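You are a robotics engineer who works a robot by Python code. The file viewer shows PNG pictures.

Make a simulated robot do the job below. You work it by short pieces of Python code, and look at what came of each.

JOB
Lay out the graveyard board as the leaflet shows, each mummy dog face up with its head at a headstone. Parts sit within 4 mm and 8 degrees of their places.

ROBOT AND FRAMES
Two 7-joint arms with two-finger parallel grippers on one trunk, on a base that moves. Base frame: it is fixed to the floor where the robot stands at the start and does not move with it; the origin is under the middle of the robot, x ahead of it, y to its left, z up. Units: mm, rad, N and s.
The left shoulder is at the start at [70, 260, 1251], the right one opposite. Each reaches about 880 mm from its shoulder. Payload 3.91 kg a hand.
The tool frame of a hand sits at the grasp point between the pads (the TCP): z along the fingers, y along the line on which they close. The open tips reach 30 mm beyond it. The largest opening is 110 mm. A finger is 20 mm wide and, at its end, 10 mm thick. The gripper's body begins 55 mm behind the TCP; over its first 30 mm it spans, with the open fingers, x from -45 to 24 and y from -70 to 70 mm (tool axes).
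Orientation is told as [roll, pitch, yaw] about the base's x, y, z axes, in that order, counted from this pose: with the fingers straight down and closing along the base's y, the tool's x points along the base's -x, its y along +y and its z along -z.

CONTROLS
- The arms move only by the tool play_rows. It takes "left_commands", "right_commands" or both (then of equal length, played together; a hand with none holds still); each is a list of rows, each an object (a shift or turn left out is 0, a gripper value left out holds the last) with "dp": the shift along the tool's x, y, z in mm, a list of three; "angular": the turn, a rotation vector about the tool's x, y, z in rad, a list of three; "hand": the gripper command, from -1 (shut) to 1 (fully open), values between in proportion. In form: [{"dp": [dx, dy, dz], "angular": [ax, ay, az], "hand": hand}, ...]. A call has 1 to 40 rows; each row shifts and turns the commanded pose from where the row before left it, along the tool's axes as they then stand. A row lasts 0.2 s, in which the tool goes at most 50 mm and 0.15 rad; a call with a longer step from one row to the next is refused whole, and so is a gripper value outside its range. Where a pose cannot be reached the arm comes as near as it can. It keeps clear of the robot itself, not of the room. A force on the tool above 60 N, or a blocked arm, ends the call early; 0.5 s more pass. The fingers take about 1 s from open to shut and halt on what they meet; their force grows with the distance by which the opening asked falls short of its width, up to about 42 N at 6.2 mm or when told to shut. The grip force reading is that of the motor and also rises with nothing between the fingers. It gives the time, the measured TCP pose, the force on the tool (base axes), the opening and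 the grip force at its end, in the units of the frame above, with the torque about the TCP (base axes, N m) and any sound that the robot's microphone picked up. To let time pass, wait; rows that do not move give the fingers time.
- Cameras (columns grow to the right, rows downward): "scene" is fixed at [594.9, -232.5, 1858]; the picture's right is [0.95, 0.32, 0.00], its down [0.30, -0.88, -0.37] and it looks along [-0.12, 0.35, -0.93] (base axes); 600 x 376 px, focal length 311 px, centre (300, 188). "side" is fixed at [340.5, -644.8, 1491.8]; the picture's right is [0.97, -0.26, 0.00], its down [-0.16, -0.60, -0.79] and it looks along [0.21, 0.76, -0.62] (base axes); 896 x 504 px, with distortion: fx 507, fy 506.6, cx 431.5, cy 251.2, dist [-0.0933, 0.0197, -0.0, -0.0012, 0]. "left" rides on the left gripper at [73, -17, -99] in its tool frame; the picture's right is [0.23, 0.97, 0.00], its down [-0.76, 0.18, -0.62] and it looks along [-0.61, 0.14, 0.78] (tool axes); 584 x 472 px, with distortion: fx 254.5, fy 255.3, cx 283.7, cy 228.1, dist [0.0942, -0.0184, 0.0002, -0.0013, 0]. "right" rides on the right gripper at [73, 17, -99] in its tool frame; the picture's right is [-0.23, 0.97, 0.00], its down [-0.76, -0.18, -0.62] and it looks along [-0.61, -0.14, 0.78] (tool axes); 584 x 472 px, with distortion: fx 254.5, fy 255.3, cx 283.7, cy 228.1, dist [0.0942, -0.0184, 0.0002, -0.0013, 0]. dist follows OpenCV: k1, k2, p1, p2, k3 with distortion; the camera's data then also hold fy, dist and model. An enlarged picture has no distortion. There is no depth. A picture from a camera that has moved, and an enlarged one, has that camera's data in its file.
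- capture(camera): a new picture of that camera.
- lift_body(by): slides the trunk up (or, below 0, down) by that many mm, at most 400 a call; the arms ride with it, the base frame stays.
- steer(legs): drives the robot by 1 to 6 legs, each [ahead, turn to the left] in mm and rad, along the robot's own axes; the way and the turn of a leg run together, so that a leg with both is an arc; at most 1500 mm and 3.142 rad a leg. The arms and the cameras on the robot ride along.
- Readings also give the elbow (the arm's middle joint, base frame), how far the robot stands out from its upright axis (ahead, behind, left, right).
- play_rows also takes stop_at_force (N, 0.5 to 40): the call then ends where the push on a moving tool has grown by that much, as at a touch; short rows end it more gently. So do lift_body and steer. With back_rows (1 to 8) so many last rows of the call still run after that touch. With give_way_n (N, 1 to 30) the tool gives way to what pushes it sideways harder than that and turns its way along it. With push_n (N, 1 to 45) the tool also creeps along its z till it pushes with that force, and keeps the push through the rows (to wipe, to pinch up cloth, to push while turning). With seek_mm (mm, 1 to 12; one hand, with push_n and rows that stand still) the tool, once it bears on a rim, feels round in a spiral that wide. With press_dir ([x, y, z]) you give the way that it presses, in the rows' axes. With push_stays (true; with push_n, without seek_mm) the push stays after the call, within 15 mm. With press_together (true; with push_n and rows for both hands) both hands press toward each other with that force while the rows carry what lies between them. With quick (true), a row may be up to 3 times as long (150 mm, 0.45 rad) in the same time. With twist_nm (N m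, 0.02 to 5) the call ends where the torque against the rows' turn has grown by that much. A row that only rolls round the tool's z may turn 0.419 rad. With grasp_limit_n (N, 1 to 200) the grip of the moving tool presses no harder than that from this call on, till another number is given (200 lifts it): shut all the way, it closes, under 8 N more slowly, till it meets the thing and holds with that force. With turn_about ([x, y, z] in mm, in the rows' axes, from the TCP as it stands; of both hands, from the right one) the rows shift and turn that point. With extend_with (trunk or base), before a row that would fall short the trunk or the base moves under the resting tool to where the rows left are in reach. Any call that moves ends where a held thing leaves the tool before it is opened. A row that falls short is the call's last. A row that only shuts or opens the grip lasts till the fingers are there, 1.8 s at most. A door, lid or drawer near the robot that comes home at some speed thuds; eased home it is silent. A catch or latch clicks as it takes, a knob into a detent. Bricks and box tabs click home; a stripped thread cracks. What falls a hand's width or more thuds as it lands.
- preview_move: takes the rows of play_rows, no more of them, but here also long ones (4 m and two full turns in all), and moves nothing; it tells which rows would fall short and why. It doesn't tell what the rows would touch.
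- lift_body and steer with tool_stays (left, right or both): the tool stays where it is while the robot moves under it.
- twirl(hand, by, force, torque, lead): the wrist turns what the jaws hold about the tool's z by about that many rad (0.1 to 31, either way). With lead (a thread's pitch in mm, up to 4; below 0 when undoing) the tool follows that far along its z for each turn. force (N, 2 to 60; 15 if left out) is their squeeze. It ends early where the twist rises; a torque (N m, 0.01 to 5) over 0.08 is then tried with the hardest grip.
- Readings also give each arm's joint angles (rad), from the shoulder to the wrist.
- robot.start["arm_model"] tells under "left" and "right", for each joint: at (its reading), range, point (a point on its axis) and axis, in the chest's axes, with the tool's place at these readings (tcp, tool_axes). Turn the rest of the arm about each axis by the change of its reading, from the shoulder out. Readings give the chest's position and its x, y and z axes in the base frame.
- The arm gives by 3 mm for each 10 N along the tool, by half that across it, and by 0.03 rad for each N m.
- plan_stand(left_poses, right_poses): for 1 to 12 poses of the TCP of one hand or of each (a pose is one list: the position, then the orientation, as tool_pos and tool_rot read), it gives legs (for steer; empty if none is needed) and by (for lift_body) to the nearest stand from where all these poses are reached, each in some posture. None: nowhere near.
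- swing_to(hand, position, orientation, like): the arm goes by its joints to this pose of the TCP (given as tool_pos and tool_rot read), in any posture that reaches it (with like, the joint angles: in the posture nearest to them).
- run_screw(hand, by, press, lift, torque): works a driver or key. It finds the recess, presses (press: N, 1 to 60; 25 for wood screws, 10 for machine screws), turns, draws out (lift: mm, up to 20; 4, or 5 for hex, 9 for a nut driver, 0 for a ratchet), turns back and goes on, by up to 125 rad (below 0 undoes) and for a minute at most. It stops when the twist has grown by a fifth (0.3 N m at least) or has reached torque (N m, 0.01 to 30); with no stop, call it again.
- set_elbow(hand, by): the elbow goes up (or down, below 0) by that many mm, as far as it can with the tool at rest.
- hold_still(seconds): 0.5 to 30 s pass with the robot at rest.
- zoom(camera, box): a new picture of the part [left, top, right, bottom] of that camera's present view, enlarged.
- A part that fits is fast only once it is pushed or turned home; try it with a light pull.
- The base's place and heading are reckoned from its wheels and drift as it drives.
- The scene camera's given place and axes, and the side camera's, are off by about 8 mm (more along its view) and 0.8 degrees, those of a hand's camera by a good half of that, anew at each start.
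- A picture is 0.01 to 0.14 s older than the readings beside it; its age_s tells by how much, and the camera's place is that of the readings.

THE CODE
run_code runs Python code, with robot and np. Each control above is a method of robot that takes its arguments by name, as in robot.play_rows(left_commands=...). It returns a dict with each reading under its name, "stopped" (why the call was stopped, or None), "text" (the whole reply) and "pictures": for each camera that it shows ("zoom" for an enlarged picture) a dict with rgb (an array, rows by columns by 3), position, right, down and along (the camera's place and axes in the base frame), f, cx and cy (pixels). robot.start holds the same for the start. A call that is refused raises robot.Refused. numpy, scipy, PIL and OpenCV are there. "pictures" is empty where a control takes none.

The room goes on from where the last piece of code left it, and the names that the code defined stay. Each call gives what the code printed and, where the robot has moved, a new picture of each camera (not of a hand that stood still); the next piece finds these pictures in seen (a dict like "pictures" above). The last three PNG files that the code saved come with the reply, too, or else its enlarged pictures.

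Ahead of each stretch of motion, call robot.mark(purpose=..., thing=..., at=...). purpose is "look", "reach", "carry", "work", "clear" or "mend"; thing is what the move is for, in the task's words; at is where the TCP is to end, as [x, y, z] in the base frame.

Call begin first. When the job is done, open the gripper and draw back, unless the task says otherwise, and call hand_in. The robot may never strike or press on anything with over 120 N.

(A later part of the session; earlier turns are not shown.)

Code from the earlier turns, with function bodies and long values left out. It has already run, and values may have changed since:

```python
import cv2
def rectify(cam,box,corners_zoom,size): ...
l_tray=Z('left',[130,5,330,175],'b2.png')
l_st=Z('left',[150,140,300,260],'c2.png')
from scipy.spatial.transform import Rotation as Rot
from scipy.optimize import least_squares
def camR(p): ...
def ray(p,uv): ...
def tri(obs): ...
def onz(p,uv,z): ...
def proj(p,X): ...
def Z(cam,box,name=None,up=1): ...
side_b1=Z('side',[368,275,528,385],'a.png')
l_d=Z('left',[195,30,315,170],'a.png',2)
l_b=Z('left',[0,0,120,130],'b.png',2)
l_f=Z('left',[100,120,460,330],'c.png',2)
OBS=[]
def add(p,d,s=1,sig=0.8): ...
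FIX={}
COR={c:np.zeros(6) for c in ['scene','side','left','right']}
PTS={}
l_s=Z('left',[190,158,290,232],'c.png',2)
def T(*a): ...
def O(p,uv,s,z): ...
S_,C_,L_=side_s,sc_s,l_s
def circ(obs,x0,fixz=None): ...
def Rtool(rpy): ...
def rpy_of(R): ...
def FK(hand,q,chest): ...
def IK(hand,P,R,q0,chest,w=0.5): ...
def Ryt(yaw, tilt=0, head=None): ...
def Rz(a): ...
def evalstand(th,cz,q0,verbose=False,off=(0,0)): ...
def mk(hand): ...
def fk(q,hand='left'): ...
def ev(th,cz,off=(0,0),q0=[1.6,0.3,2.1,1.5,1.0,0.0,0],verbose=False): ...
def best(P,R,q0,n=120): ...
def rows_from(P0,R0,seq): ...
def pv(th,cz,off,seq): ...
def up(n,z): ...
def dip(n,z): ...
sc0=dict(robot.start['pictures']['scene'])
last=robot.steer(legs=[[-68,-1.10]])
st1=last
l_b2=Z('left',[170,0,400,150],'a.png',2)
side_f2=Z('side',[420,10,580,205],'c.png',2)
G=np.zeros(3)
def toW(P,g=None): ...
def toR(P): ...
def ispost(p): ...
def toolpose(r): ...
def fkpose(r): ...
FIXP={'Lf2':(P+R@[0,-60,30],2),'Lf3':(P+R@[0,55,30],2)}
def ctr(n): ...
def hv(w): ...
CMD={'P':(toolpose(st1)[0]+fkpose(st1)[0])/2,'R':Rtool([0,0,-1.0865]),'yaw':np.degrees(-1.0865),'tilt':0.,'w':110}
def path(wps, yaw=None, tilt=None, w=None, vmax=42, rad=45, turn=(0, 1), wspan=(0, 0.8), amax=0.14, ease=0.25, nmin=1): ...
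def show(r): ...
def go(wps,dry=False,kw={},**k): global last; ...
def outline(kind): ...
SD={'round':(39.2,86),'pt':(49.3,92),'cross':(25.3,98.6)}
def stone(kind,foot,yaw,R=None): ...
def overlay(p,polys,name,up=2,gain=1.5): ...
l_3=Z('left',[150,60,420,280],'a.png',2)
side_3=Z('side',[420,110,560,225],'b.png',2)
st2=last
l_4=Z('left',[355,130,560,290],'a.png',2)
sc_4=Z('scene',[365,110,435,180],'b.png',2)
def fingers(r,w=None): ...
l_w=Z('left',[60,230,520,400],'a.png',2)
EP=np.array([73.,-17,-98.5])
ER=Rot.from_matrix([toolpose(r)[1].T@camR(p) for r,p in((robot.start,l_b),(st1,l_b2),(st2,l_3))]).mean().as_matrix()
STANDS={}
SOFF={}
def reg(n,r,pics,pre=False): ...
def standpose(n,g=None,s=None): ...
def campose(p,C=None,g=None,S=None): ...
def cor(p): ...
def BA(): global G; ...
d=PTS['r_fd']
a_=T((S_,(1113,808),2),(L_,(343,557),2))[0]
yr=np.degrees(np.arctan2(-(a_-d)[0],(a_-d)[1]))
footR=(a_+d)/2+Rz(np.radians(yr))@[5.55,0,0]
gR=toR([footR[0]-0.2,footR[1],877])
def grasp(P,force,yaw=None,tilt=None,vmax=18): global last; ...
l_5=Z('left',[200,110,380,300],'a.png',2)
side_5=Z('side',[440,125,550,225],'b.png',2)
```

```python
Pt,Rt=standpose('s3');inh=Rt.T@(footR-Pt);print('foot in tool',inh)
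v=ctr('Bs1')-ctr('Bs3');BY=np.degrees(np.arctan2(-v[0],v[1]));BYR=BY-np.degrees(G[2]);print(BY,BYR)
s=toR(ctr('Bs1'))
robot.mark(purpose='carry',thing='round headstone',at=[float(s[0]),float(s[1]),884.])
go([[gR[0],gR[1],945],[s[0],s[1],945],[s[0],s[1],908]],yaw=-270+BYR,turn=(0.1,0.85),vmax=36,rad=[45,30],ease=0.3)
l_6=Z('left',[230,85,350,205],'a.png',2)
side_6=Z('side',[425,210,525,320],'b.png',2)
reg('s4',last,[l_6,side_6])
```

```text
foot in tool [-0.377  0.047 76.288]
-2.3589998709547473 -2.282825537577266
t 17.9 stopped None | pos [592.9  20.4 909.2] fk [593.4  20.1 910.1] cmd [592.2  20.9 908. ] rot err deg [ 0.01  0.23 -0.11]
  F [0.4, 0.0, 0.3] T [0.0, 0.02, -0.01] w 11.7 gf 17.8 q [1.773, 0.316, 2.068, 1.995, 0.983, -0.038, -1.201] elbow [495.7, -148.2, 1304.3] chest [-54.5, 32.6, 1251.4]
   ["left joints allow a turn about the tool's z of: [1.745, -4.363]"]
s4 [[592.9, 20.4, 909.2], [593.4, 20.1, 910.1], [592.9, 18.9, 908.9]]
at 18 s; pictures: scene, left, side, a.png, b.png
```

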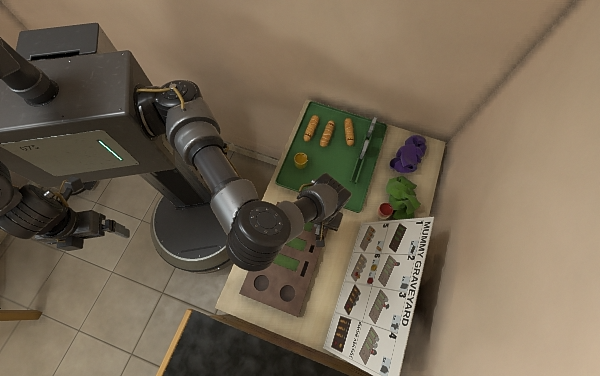

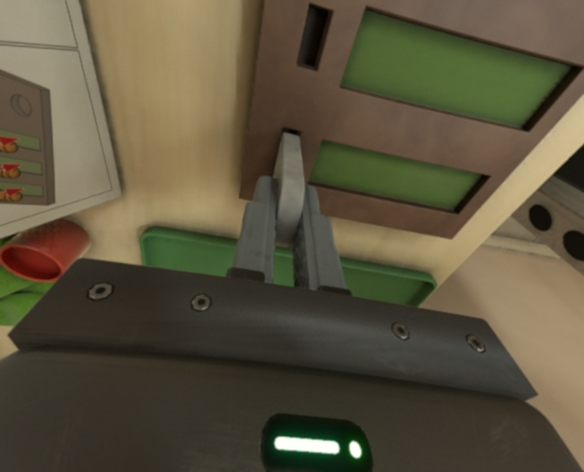

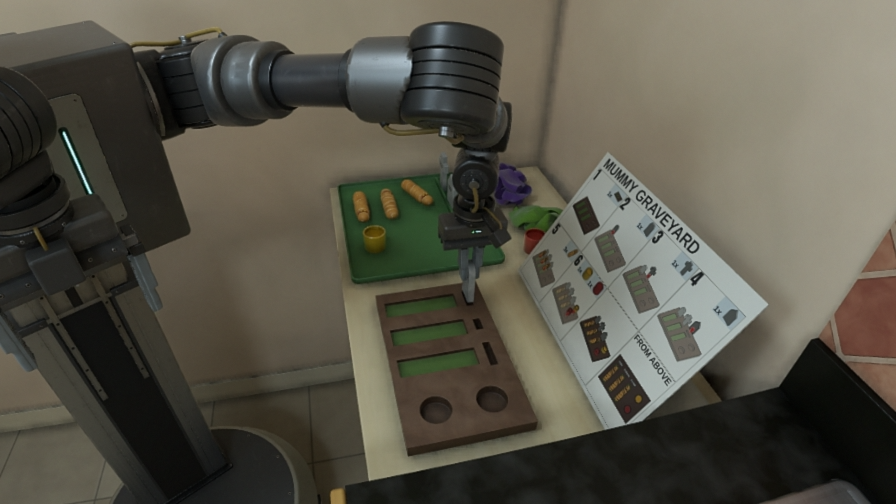

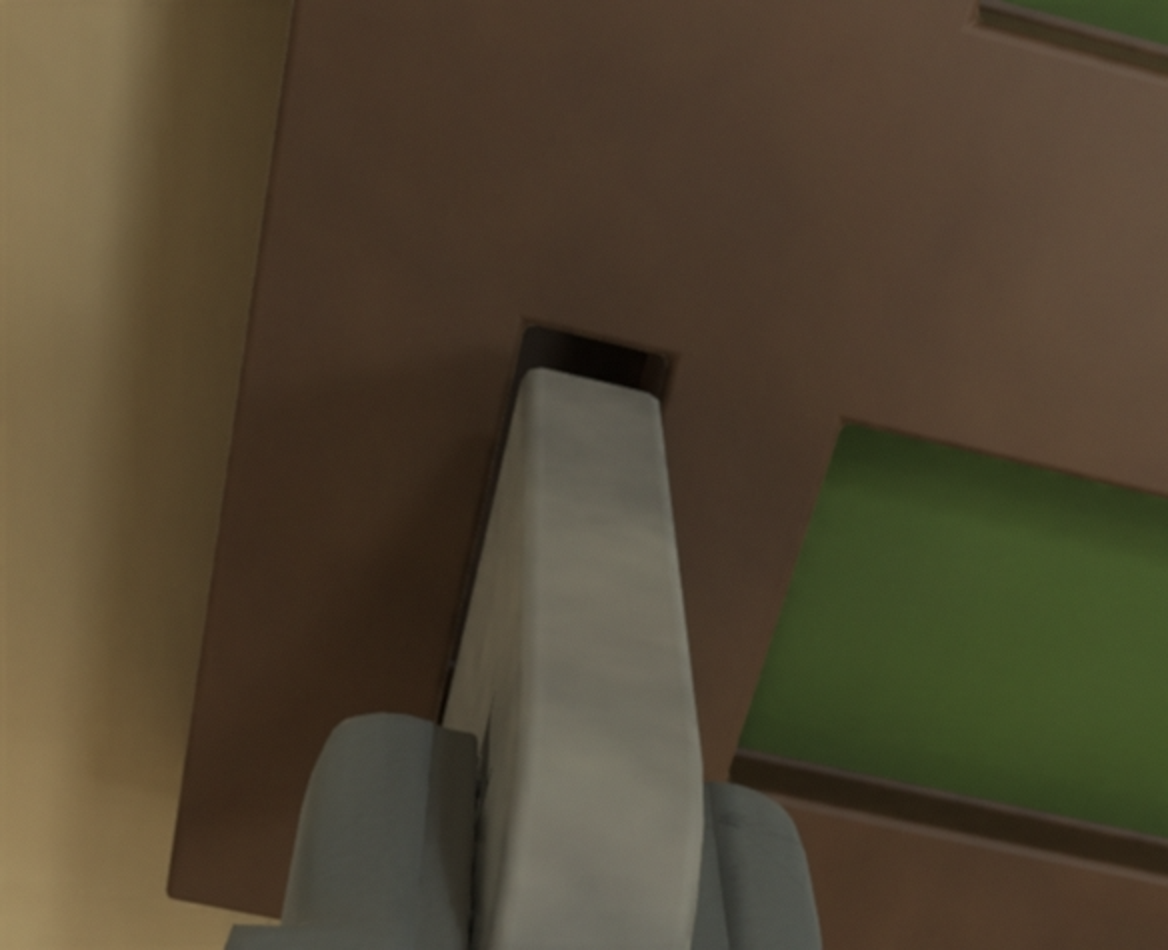

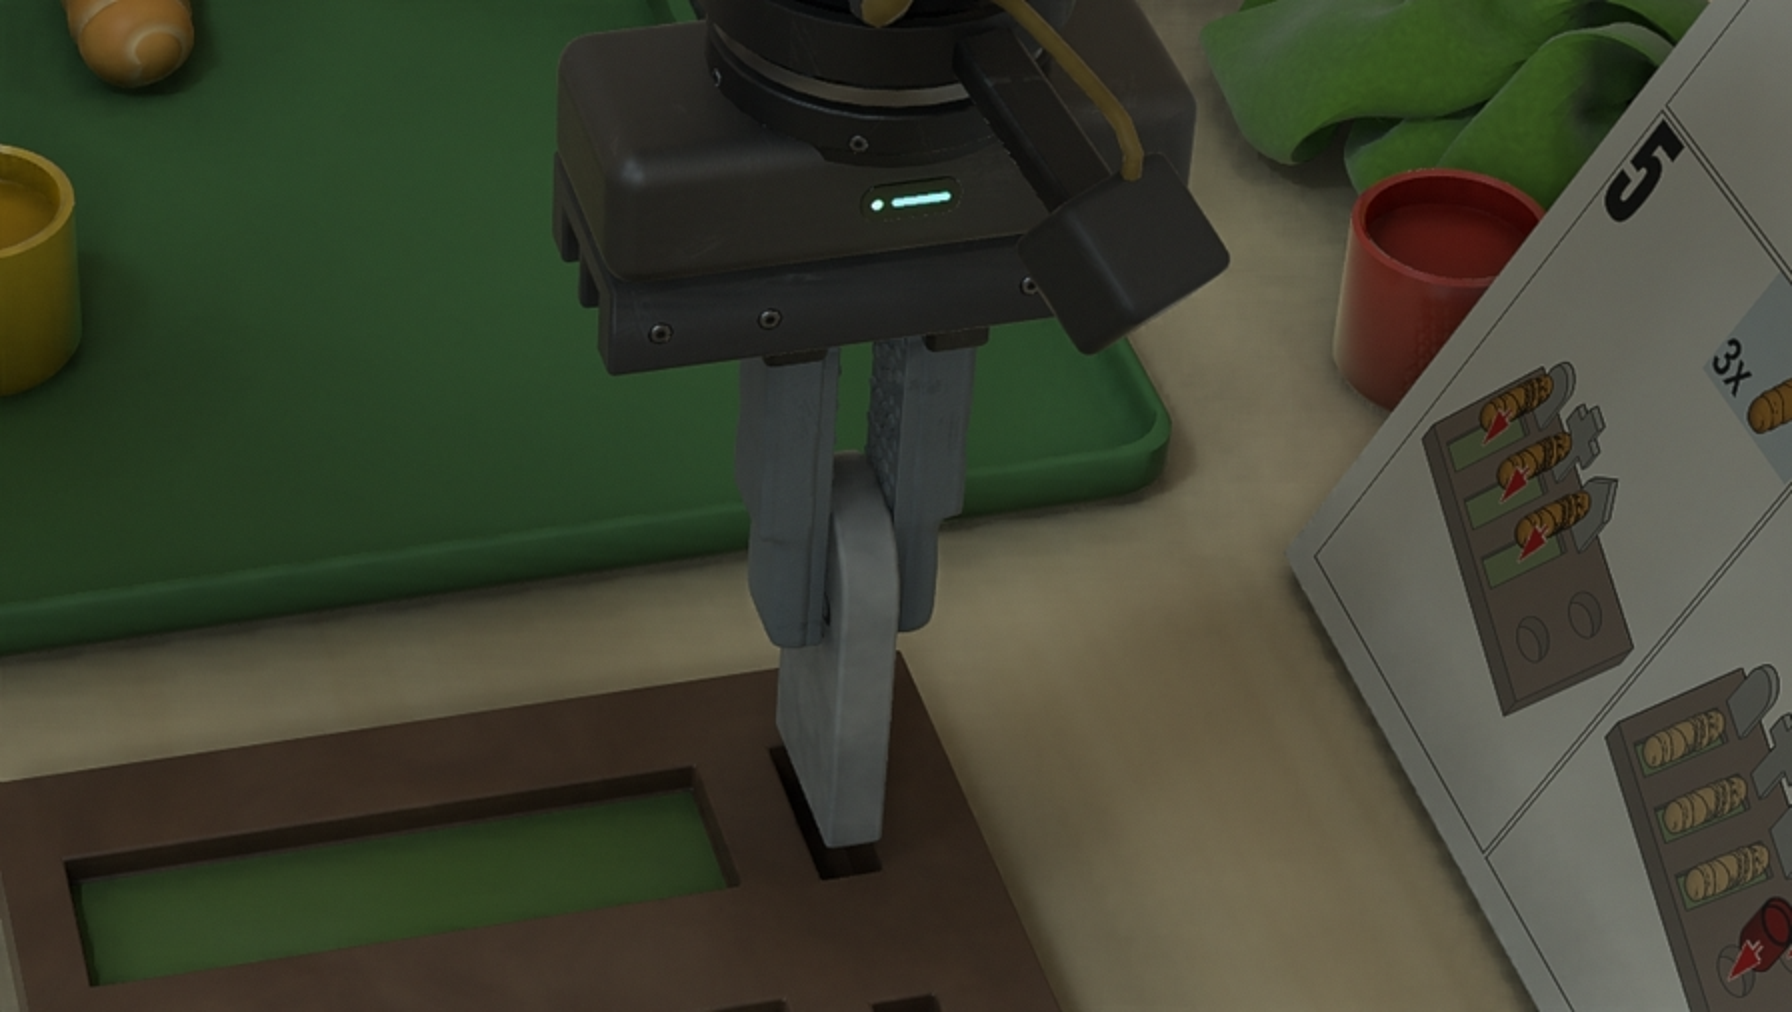

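```python
l_7=Z('left',[225,0,584,260],'a.png',2);l_7['stand']='s4'
```

```text
at 18 s; pictures: a.png
```

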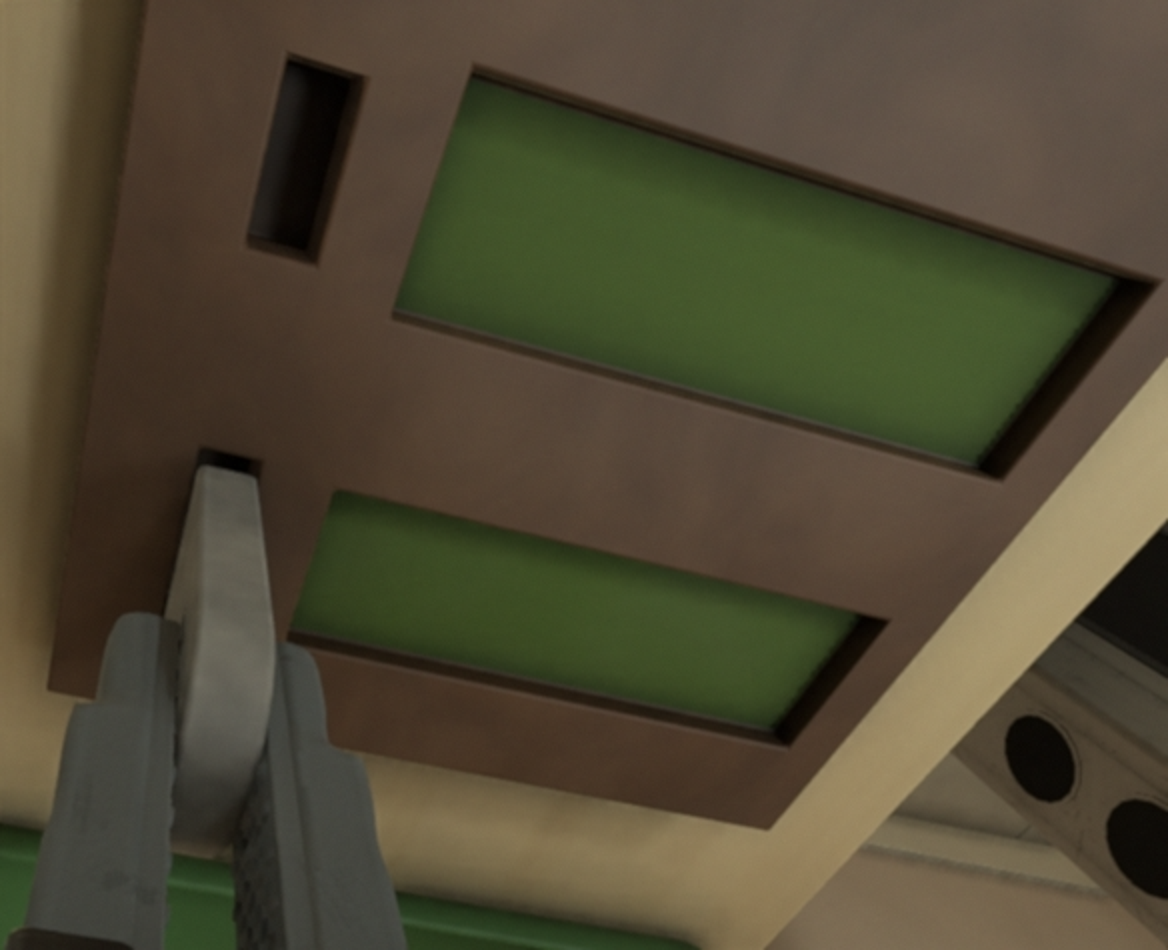

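```python
add(l_7,{'Bs2c':(287,53),'Bs2d':(368,77),'Bs2a':(318,265),'Bs2b':(245,246),'Bg2c':(473,63),'Bg2b':(391,319),'Bg2a':(1003,481),'Bg2d':(1162,281),'Bg1c':(333,488),'Bg1d':(891,619),'Bg1a':(790,747),'Ba':(769,830),'Bb':(47,690),'Bs1c':(199,447),'Bs1d':(264,461)},2,0.8)
add(side_6,{'h1':(660,333),'h2':(769,319),'h3':(1030,286),'Bs1d':(820,880),'Bs1c':(883,870),'Bs1a':(768,747),'Bg1a':(64,860),'Bg1b':(696,767),'Bg1c':(740,885),'Bg1d':(90,987),'Bb':(901,651)},2,0.7)
add(side_5,{'h1':(686,406),'h2':(777,406),'h4':(1091,406),'r_fd':(820,915),'r_fc':(866,914)},2,0.7)
add(l_5,{'r_fc':(550,114),'r_fd':(629,131)},2,1.5)
BA()
def slot(n): return [np.array([PTS[n+k] for k in 'abcda'])]
Pt,Rt=standpose('s4');print('tool',toR(Pt),'foot by grasp',Pt+Rt@inh,'slot',ctr('Bs1'))
zf=(Pt+Rt@inh)[2]
for z in (zf-1,zf,zf+1):
    print(z,'side d,c,a',O(side_6,(825,848),2,z),O(side_6,(882,840),2,z),O(side_6,(777,721),2,z),'left d,c',O(l_6,(661,393),2,z),O(l_6,(529,364),2,z))
print(np.round(slot('Bs1')[0],1))
print(T((side_6,(825,848),2),(l_6,(661,393),2)),T((side_6,(882,840),2),(l_6,(529,364),2)))
```

```text
rms 0.7965781786759839 z,G [824.987 800.754   0.646  -0.059  -0.002] [0.82  0.913 0.86  1.097 0.001] yaw deg -0.08949351899568352
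scene [  4.008  10.247 -15.791] [-0.168  0.684  0.647] [2.106 2.01  1.679]
side [-1.431  5.864  2.704] [ 0.559  0.137 -0.281] [1.758 1.2   1.874]
left [-0.16  -1.54  -4.237] [-0.072 -0.256 -0.103] [0.213 0.606 0.676]
right [-2.105 -0.776  4.558] [-0.07   0.055 -0.428] [1.004 1.195 0.818]
stands [[0.3, 1.3, 0.3], [-0.5, 0.1, 0.1], [0.2, -0.5, 0.4], [-0.4, -0.0, 0.2], [-0.1, 0.5, -1.1]]
  out Bc scene 3.0
  out Yc side 2.6
Bs1 robot frame [592.357  20.432 825.014]
Bs2 robot frame [589.546 -49.534 824.986]
Bs3 robot frame [ 586.766 -119.726  824.994]
Bg1 robot frame [502.414  23.845 824.984]
Bg2 robot frame [499.544 -46.106 824.987]
Bg3 robot frame [ 496.701 -116.189  824.982]
tool [592.934  20.295 908.342] foot by grasp [593.421  19.737 832.055] slot [593.034  19.447 825.014]
831.055236551362 side d,c,a [587.    1.9 831.1] [599.1   1.2 831.1] [589.4  41.3 831.1] left d,c [586.8   0.3 831.1] [598.3  -0.  831.1]
832.055236551362 side d,c,a [586.6   0.9 832.1] [598.7   0.2 832.1] [589.   40.3 832.1] left d,c [586.9  -0.1 832.1] [598.4  -0.4 832.1]
833.055236551362 side d,c,a [586.3  -0.1 833.1] [598.3  -0.8 833.1] [588.7  39.2 833.1] left d,c [587.1  -0.4 833.1] [598.4  -0.7 833.1]
[[587.5  40.4 825. ]
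 [600.4  39.7 825. ]
 [598.6  -1.4 825. ]
 [585.6  -0.9 825. ]
 [587.5  40.4 825. ]]
(array([586.7,   0. , 832.6]), [0.4, 0.4]) (array([598.4,  -0.6, 832.8]), [0.0, 0.0])
at 18 s; pictures: none, as the robot has not moved
```

```python
def lower(dxy,depth,force=4,dyaw=0,over=1.0):
    global last
    P=CMD['P'].copy();R1=Rz(np.radians(dyaw))@CMD['R']
    zs=[1.5,4.0]
    while zs[-1]<depth-5.5: zs.append(min(zs[-1]+4.8,depth-2.5))
    while zs[-1]<depth+over-0.01: zs.append(min(zs[-1]+1.5,depth+over))
    seq=[(P+[dxy[0],dxy[1],-z],R1) for z in zs]
    last=robot.play_rows(left_commands=rows_from(P,CMD['R'],seq),stop_at_force=force)
    CMD.update(P=seq[-1][0],R=R1,yaw=CMD['yaw']+dyaw);show(last)
    if last['stopped']: CMD['P']=(toolpose(last)[0]+fkpose(last)[0])/2
CMD['P']=toR(Pt)
lower([-0.5,0],25.5)
side_7=Z('side',[425,220,525,330],'b.png');l_8=Z('left',[230,85,350,205],'a.png')
```

```text
t 20.1 stopped stopped in row 8 (left hand): the force on the tool changed by as much as was asked; the commanded pose now lies on the row's line, as far along as the tool got | pos [593.   20.8 886.9] fk [593.3  19.6 886.6] cmd [592.4  20.3 881.8] rot err deg [ 0.01  0.23 -0.11]
  F [1.1, -0.1, 0.0] T [-0.01, -0.05, -0.03] w 11.7 gf 17.4 q [1.717, 0.326, 2.112, 1.96, 0.974, -0.08, -1.176] elbow [501.7, -148.1, 1287.2] chest [-54.4, 32.6, 1251.4]
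   ["left joints allow a turn about the tool's z of: [1.92, -4.363]", "stopped in row 8 (left hand): the force on the tool changed by as much as was asked; the commanded pose now lies on the row's line, as far along as the tool got"]
at 20 s; pictures: scene, left, side, b.png, a.png
```

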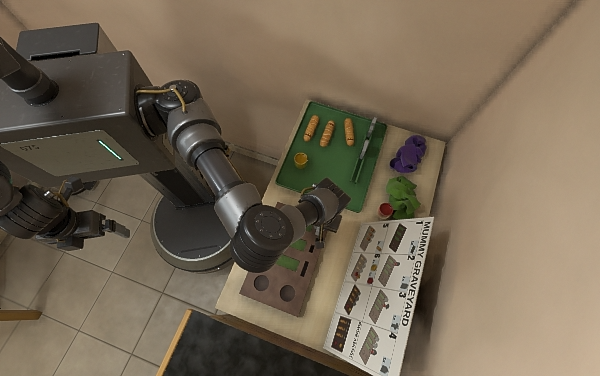

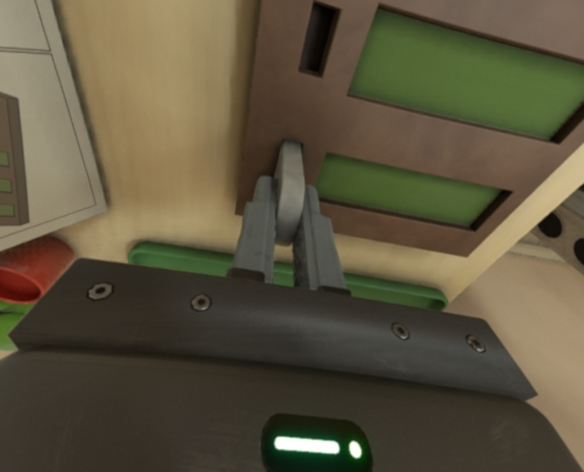

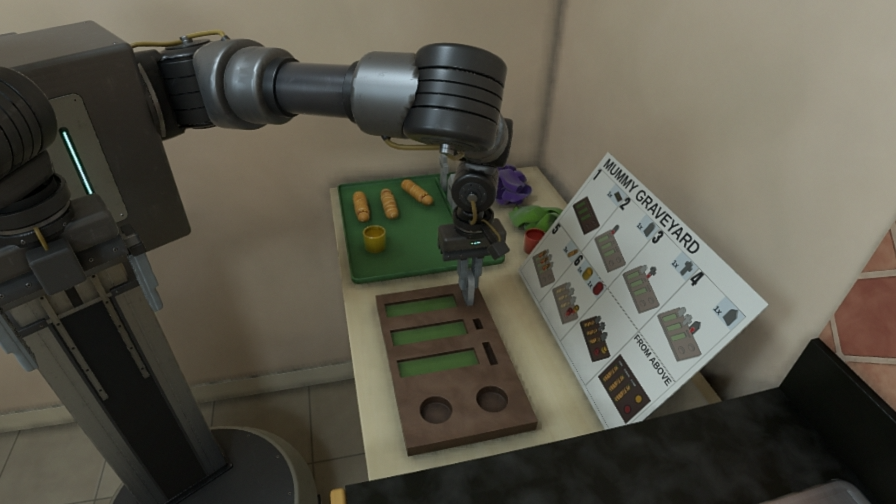

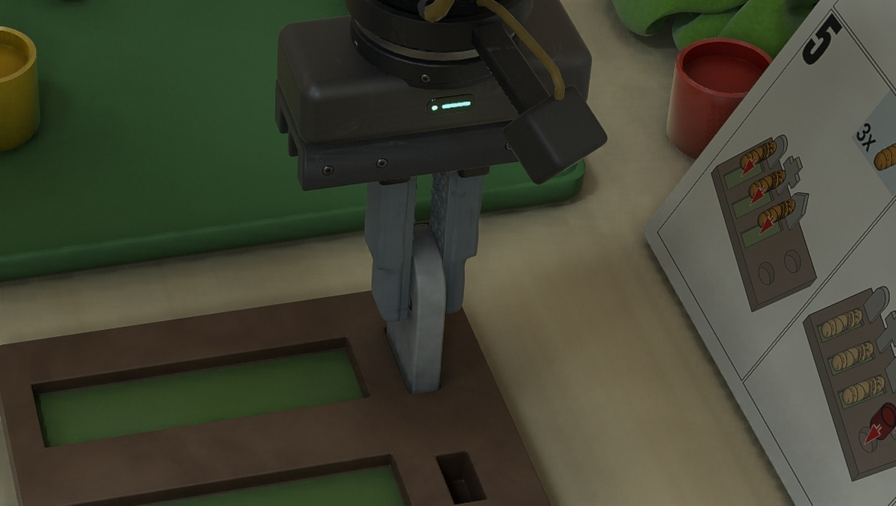

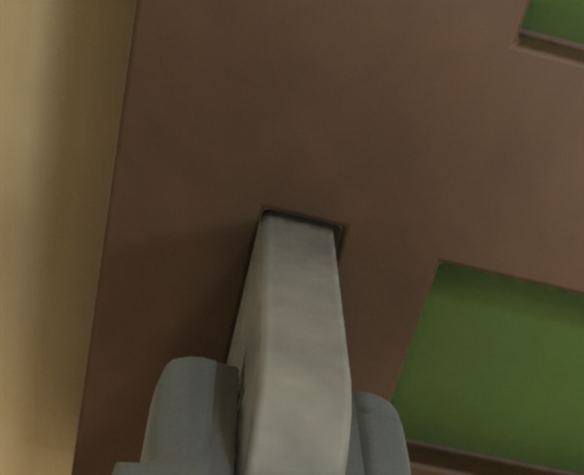

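```python
reg('s5',last,[side_7,l_8])
def locate(n,obs):
    # refine one stand from known points
    def f(s):
        SOFF[n]=s;r=[s/np.array([.6,.6,.6,.001,.001,.001])]
        for p,d,sc in obs:
            P,R=standpose(n);q=cor(p)
            for k,uv in d.items():
                X=P+R@PTS[k] if k[0]=='h' else PTS[k]
                r.append((proj(q,X)[0]-(np.array(uv)+.5)/sc)/0.8)
        return np.concatenate(r)
    s=least_squares(f,np.zeros(6),x_scale=[1,1,1,.002,.002,.002],loss='soft_l1',f_scale=2);SOFF[n]=s.x
    print('off',s.x[:3],'res',np.abs(s.fun[6:]).max());return standpose(n)
P5,R5=locate('s5',[(side_7,{'h1':(328,170),'h2':(382,162.5)},1),(l_8,{'Bs1c':(263,206),'Bs1d':(348,225),'Bg1c':(440,260),'Bg2b':(515,44)},1)])
print(P5,P5+R5@inh)
for z in (805,807,809): print(z,O(side_b1,(620,337),1,z),O(side_b1,(578,225),1,z),O(l_7,(255,236),2,z))
print(PTS['Bs3a'],PTS['Bs2a'],PTS['Bs2b'])
```

```text
s5 [[593.0, 20.8, 886.9], [593.3, 19.6, 886.6], [592.3, 19.9, 885.2]]
off [ 0.052  0.236 -0.322] res 4.194441635705601
[593.62   19.356 885.92 ] [593.469  19.823 809.633]
805 [591.4 -93.7 805. ] [595.3 -33.  805. ] [594.4 -36.9 805. ]
807 [590.7 -95.3 807. ] [594.6 -34.8 807. ] [594.5 -37.1 807. ]
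809 [589.9 -96.9 809. ] [593.8 -36.6 809. ] [594.7 -37.3 809. ]
[581.896 -94.885 824.989] [584.215 -36.755 824.979] [597.199 -37.231 824.977]
at 20 s; pictures: none, as the robot has not moved
```

```python
side_8=Z('side',[465,312,510,370]);l_9=Z('left',[280,0,360,85]);l_9['stand']='s5'
pl=[slot(n)[0]-[0,0,d] for n in('Bs2','Bs3') for d in (0,15.5)]
overlay(side_8,[],'a.png',gain=3.5);overlay(side_8,pl,'b.png',gain=3.5);overlay(l_9,pl,'c.png',gain=3)
```

```text
at 20 s; pictures: a.png, b.png, c.png
```

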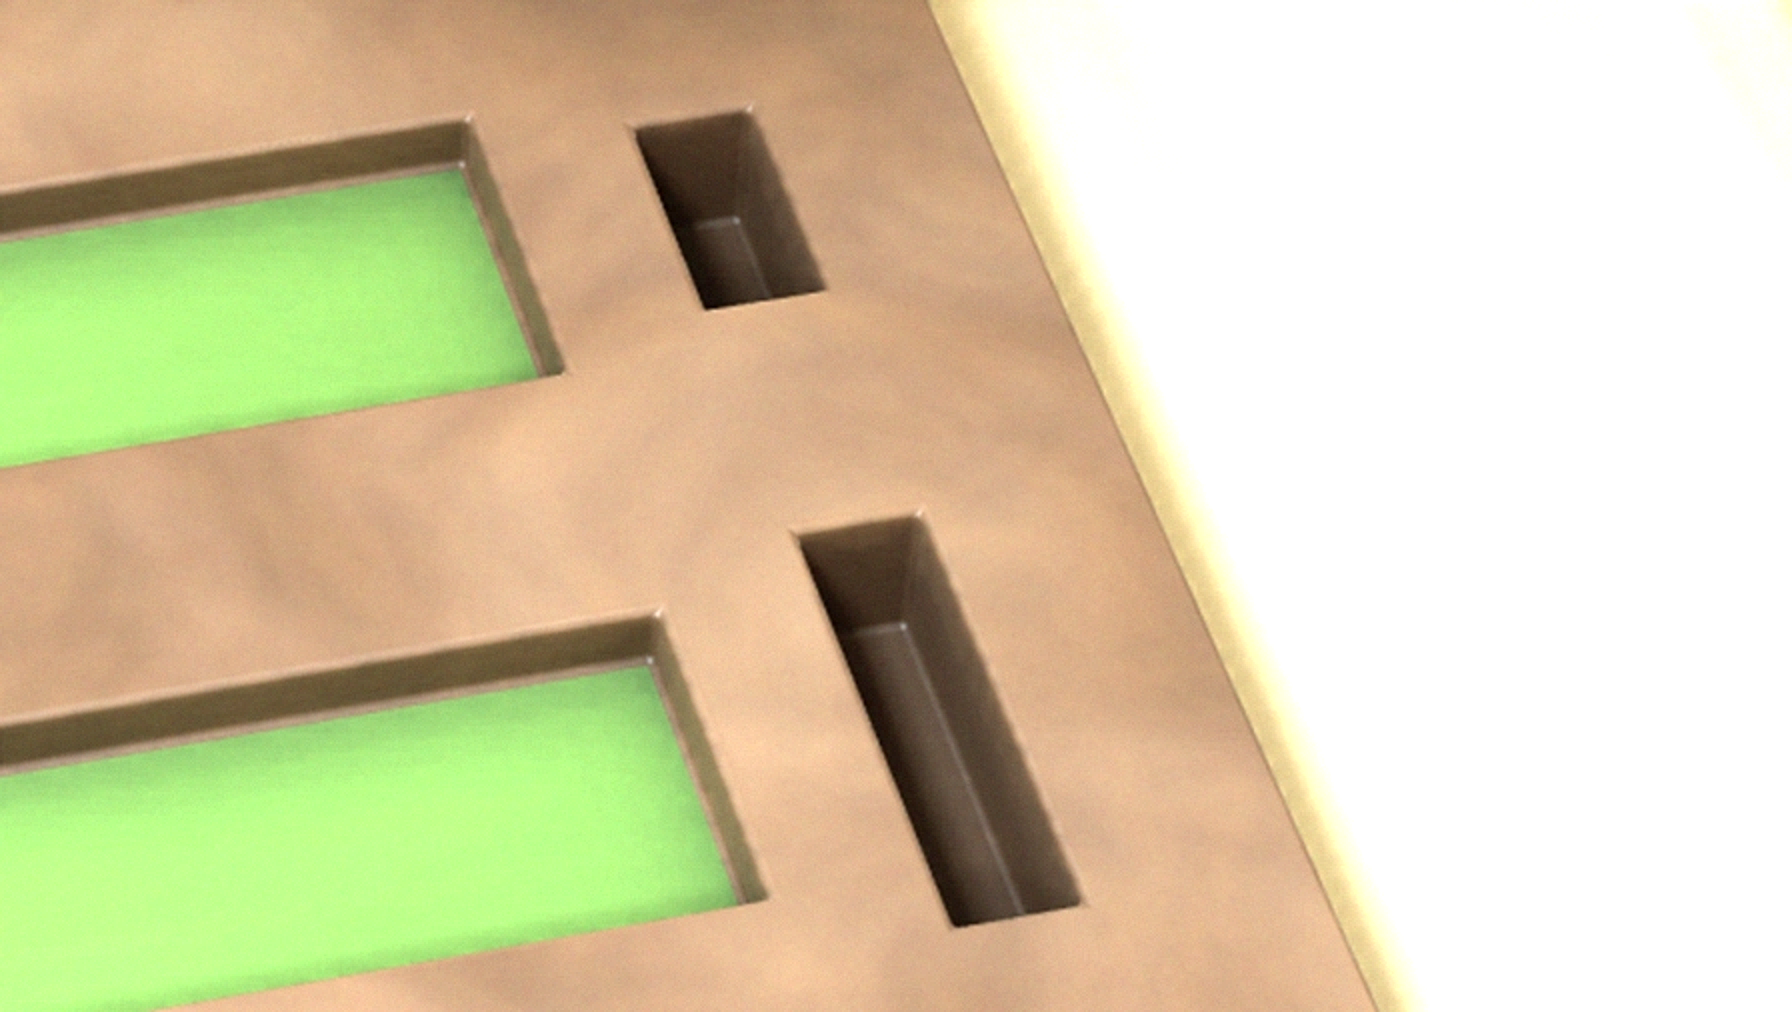

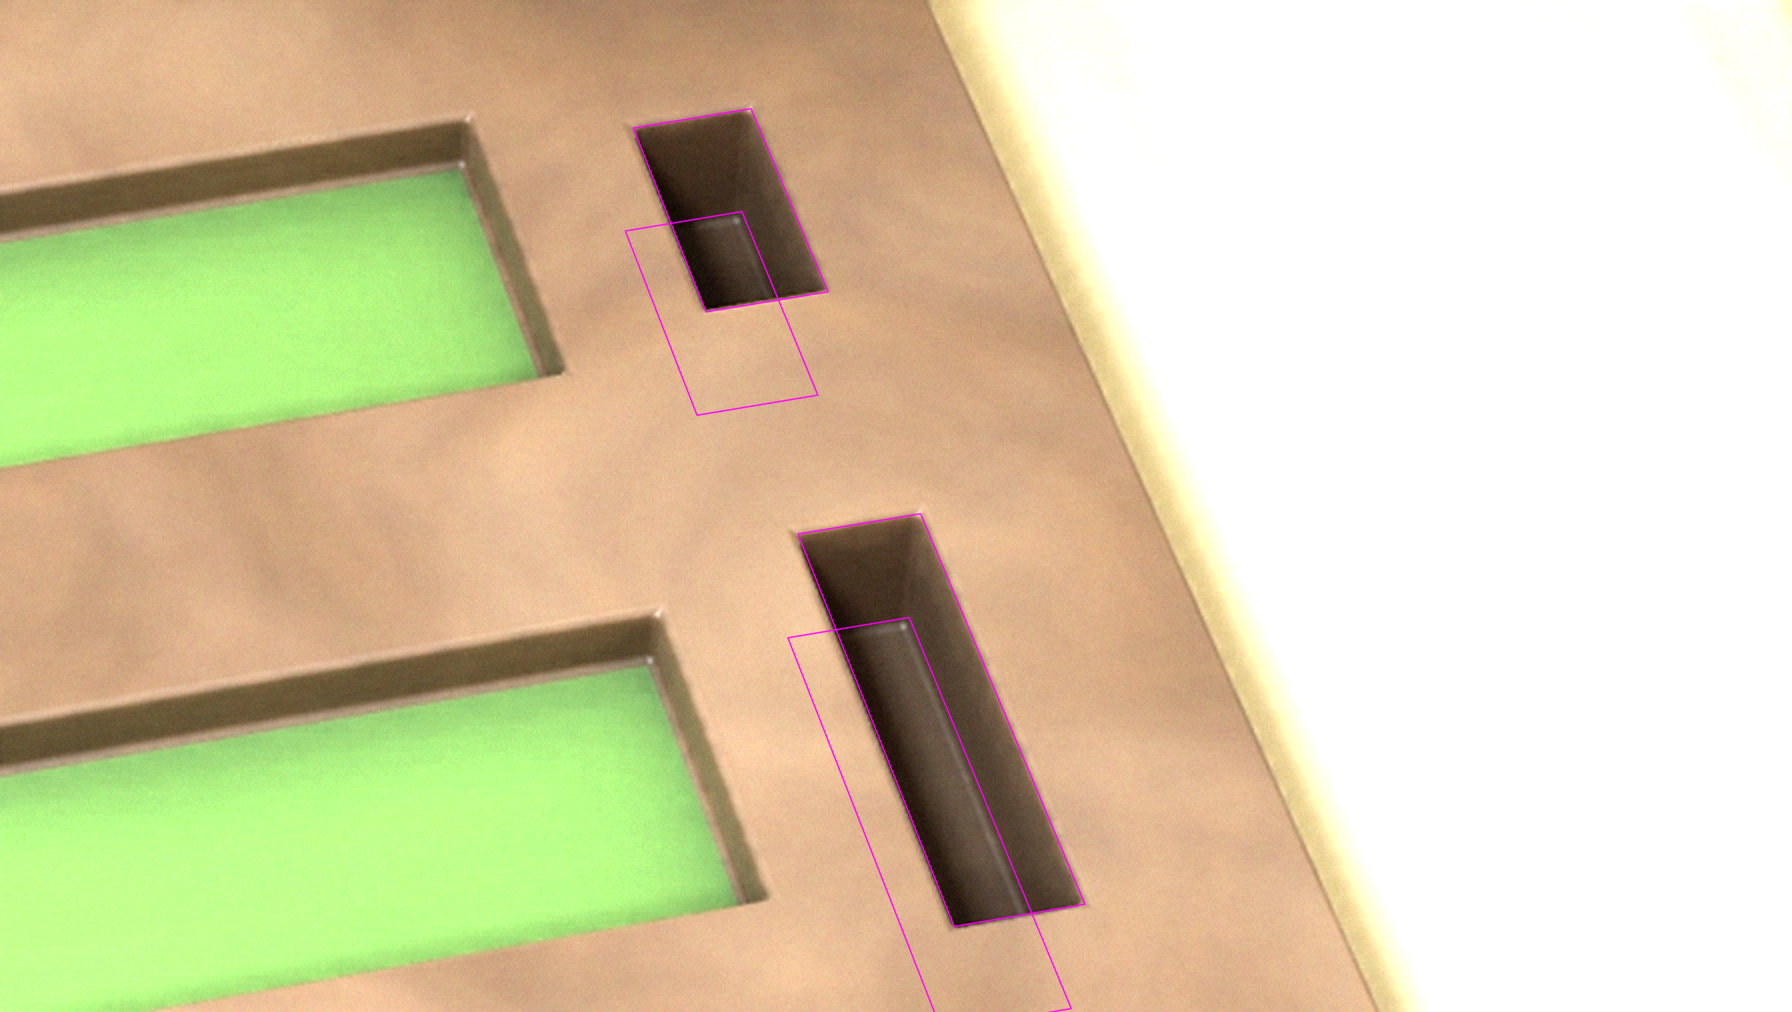

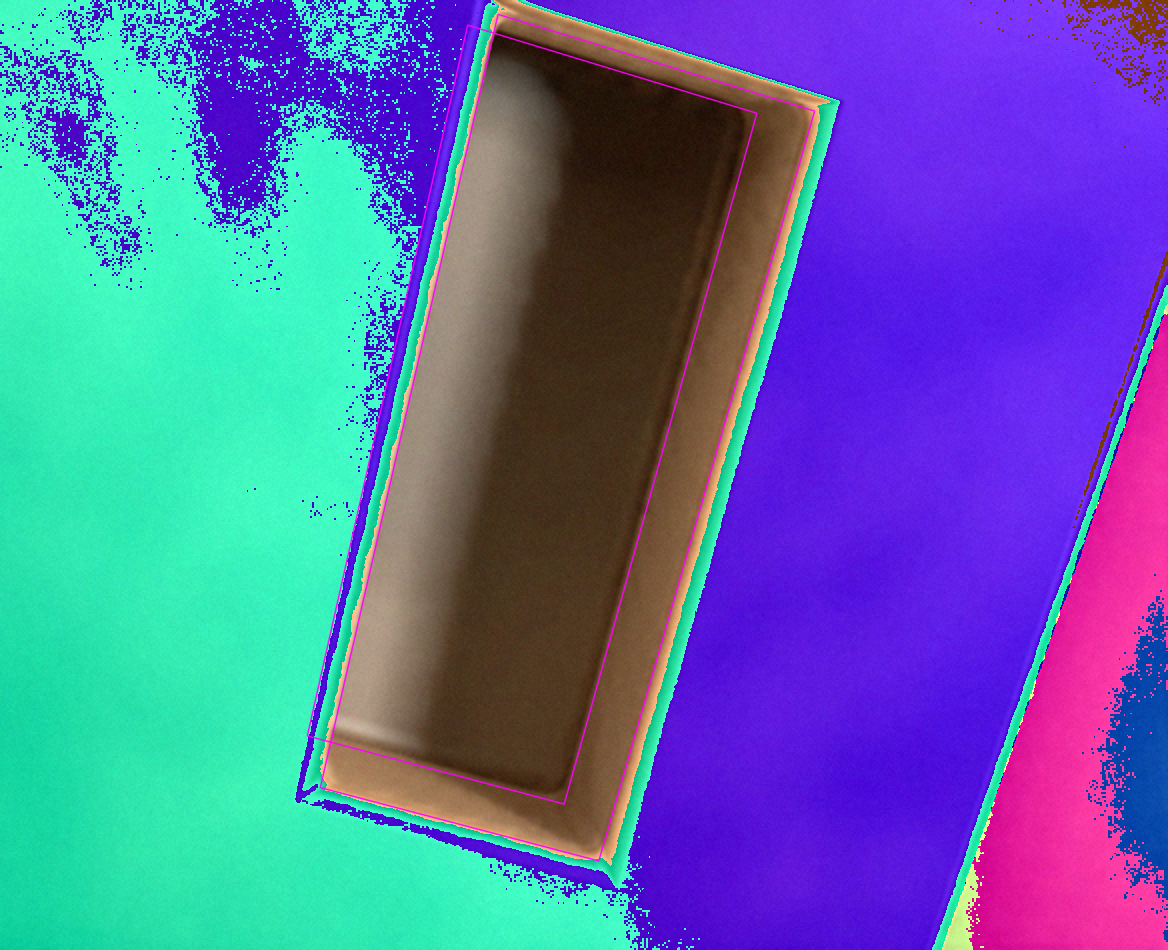

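```python
CH=np.array([-54.4,33.3,1250.7]);CR=Rz(-1.0865)
def simpath(seq,q):
    q=np.array(q,float);out=[]
    for it in seq:
        P=CR.T@(it[0]-CH);R=CR.T@it[1]
        for k in range(12):
            p,r,ps,J=fk(q);e=np.r_[(P-p)/300,cv2.Rodrigues(R@r.T)[0].ravel()]
            q+=J.T@np.linalg.solve(J@J.T+1e-4*np.eye(6),e)*(0.4 if k<6 else 1)
        out.append((q.copy(),fk(q)[2]@CR.T+CH))
    return out
for r in (st2,last): print(np.round(fk(np.array(r['left_joint angles']))[2][3:6]@CR.T+CH))
cC=toR(np.mean([PTS['c_t'+k] for k in 'abcd'],0));print(cC,toR(PTS['c_fc']))
s=CMD['P']
wps=[[s[0],s[1],975],[cC[0],cC[1],985],[cC[0],cC[1],948]]
seq,_,_=path(wps,vmax=42,rad=[45,30],ease=0.3)
for (q,ps),it in zip(simpath(seq+[(np.r_[cC[:2],885],seq[-1][1])],last['left_joint angles']),seq+[seq[-1]]): print(np.round(it[0]),np.round(q,2),np.round(ps[3:6]).tolist())
# wall corner line
sd0=dict(robot.start['pictures']['side']);sd0['cam']='side'
a1,d1=ray(cor(side_3),(1352,250)) if False else ray(cor(side_3),(1352/2,250/2));a2,d2=ray(cor(sc0),(520,62))
t=np.linalg.solve(np.c_[d1[:2],-d2[:2]],(a2-a1)[:2]);print('room corner',(a1+t[0]*d1)[:2])
```

```text
[[ 579.  173. 1275.]
 [ 721.  338. 1189.]
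 [ 751.  327. 1118.]]
[[ 500. -148. 1286.]
 [ 599.   18. 1153.]
 [ 594.   20. 1076.]]
[669.14  452.339 905.139] [674.675 439.712 806.069]
[593.  20. 890.] [ 1.73  0.32  2.1   1.97  0.98 -0.08 -1.18] [[499.0, -148.0, 1290.0], [598.0, 18.0, 1158.0], [593.0, 20.0, 1080.0]]
[593.  20. 901.] [ 1.75  0.32  2.08  1.99  0.98 -0.06 -1.19] [[497.0, -149.0, 1299.0], [597.0, 18.0, 1168.0], [593.0, 20.0, 1091.0]]
[593.  20. 919.] [ 1.79  0.31  2.05  2.01  0.99 -0.03 -1.21] [[494.0, -149.0, 1314.0], [595.0, 19.0, 1186.0], [593.0, 20.0, 1109.0]]
[593.  21. 943.] [ 1.84  0.29  2.    2.04  1.01  0.02 -1.24] [[489.0, -149.0, 1334.0], [592.0, 22.0, 1211.0], [593.0, 21.0, 1133.0]]
[596.  38. 969.] [ 1.9   0.31  1.92  2.07  1.03  0.07 -1.3 ] [[492.0, -137.0, 1355.0], [591.0, 40.0, 1237.0], [596.0, 38.0, 1159.0]]
[603.  75. 976.] [ 1.92  0.4   1.87  2.06  1.04  0.09 -1.39] [[511.0, -110.0, 1358.0], [596.0, 77.0, 1243.0], [603.0, 75.0, 1166.0]]
[610. 115. 977.] [ 1.93  0.5   1.82  2.03  1.05  0.1  -1.47] [[531.0, -78.0, 1355.0], [602.0, 116.0, 1244.0], [610.0, 115.0, 1167.0]]
[617. 154. 978.] [ 1.94  0.59  1.78  1.99  1.07  0.12 -1.53] [[547.0, -44.0, 1352.0], [608.0, 155.0, 1245.0], [617.0, 154.0, 1168.0]]
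[624. 194. 979.] [ 1.96  0.69  1.73  1.93  1.09  0.14 -1.58] [[561.0, -9.0, 1349.0], [613.0, 194.0, 1246.0], [624.0, 194.0, 1169.0]]
[631. 234. 980.] [ 1.98  0.79  1.69  1.85  1.1   0.16 -1.61] [[570.0, 26.0, 1344.0], [618.0, 234.0, 1246.0], [631.0, 234.0, 1170.0]]
[638. 273. 981.] [ 2.    0.88  1.64  1.75  1.12  0.19 -1.62] [[576.0, 63.0, 1339.0], [623.0, 273.0, 1247.0], [638.0, 273.0, 1171.0]]
[645. 313. 982.] [ 2.03  0.98  1.58  1.64  1.15  0.22 -1.62] [[579.0, 100.0, 1333.0], [627.0, 313.0, 1247.0], [645.0, 313.0, 1172.0]]
[652. 353. 983.] [ 2.08  1.08  1.52  1.51  1.18  0.25 -1.6 ] [[578.0, 139.0, 1326.0], [632.0, 353.0, 1248.0], [652.0, 353.0, 1173.0]]
[658. 391. 984.] [ 2.14  1.18  1.44  1.36  1.22  0.28 -1.56] [[573.0, 177.0, 1316.0], [637.0, 392.0, 1248.0], [658.0, 391.0, 1174.0]]
[664. 422. 984.] [ 2.2   1.27  1.35  1.2   1.27  0.3  -1.49] [[565.0, 210.0, 1305.0], [641.0, 425.0, 1248.0], [664.0, 422.0, 1174.0]]
[668. 445. 978.] [ 2.26  1.36  1.27  1.05  1.3   0.3  -1.43] [[557.0, 237.0, 1291.0], [645.0, 449.0, 1242.0], [668.0, 445.0, 1168.0]]
[669. 452. 962.] [ 2.27  1.4   1.3   1.    1.27  0.31 -1.42] [[553.0, 248.0, 1281.0], [645.0, 456.0, 1226.0], [669.0, 452.0, 1152.0]]
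[669. 452. 951.] [ 2.26  1.41  1.34  1.    1.24  0.33 -1.43] [[552.0, 251.0, 1277.0], [644.0, 457.0, 1215.0], [669.0, 452.0, 1141.0]]
[669. 452. 948.] [ 2.26  1.41  1.35  1.    1.22  0.33 -1.44] [[552.0, 251.0, 1276.0], [644.0, 457.0, 1211.0], [669.0, 452.0, 1138.0]]
[669. 452. 948.] [ 2.27  1.48  1.58  0.99  0.97  0.42 -1.55] [[545.0, 267.0, 1252.0], [638.0, 454.0, 1146.0], [669.0, 452.0, 1075.0]]
room corner [983.324 533.79 ]
at 20 s; pictures: none, as the robot has not moved
```

```python
def play(rows,**kw):
    global last
    last=robot.play_rows(left_commands=rows,**kw);return last
def release(w,thing):
    robot.mark(purpose='clear',thing=thing,at=[float(v) for v in CMD['P']])
    play([{'hand':hv(w)}]);print('released',last['left_grip_width'],last['stopped'])
CMD['P']=toR(P5)
release(36,'round headstone')
s=CMD['P'].copy();gC=np.r_[cC[:2],885]
robot.mark(purpose='reach',thing='cross headstone',at=[float(v) for v in gC])
go([[s[0],s[1],968],[cC[0],cC[1],972],gC],yaw=-272.3,vmax=40,rad=[40,32],ease=0.3)
footC=toW([cC[0],cC[1],806.1]);SD['cross']=(25.4,99)
l_10=Z('left',[200,110,380,300]);side_10=Z('side',[400,105,500,205]);reg('s6',last,[l_10,side_10])
overlay(l_10,stone('cross',footC,-2.4),'a.png');overlay(side_10,stone('cross',footC,-2.4),'b.png',up=1)
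```

```text
released 35.5 None
t 25.3 stopped None | pos [667.2 452.6 885.8] fk [666.8 452.4 885.7] cmd [669.1 452.3 885. ] rot err deg [0.01 0.23 0.02]
  F [-0.4, -0.2, -1.3] T [0.0, -0.03, -0.01] w 35.5 gf 0.2 q [2.3, 1.477, 1.555, 0.998, 0.976, 0.419, -1.559] elbow [545.5, 267.8, 1255.3] chest [-55.3, 33.6, 1249.8]
   ["left joints allow a turn about the tool's z of: [1.396, -4.712]"]
s6 [[667.2, 452.6, 885.8], [666.8, 452.4, 885.7], [666.3, 452.0, 886.6]]
at 25 s; pictures: scene, left, side, a.png, b.png
```

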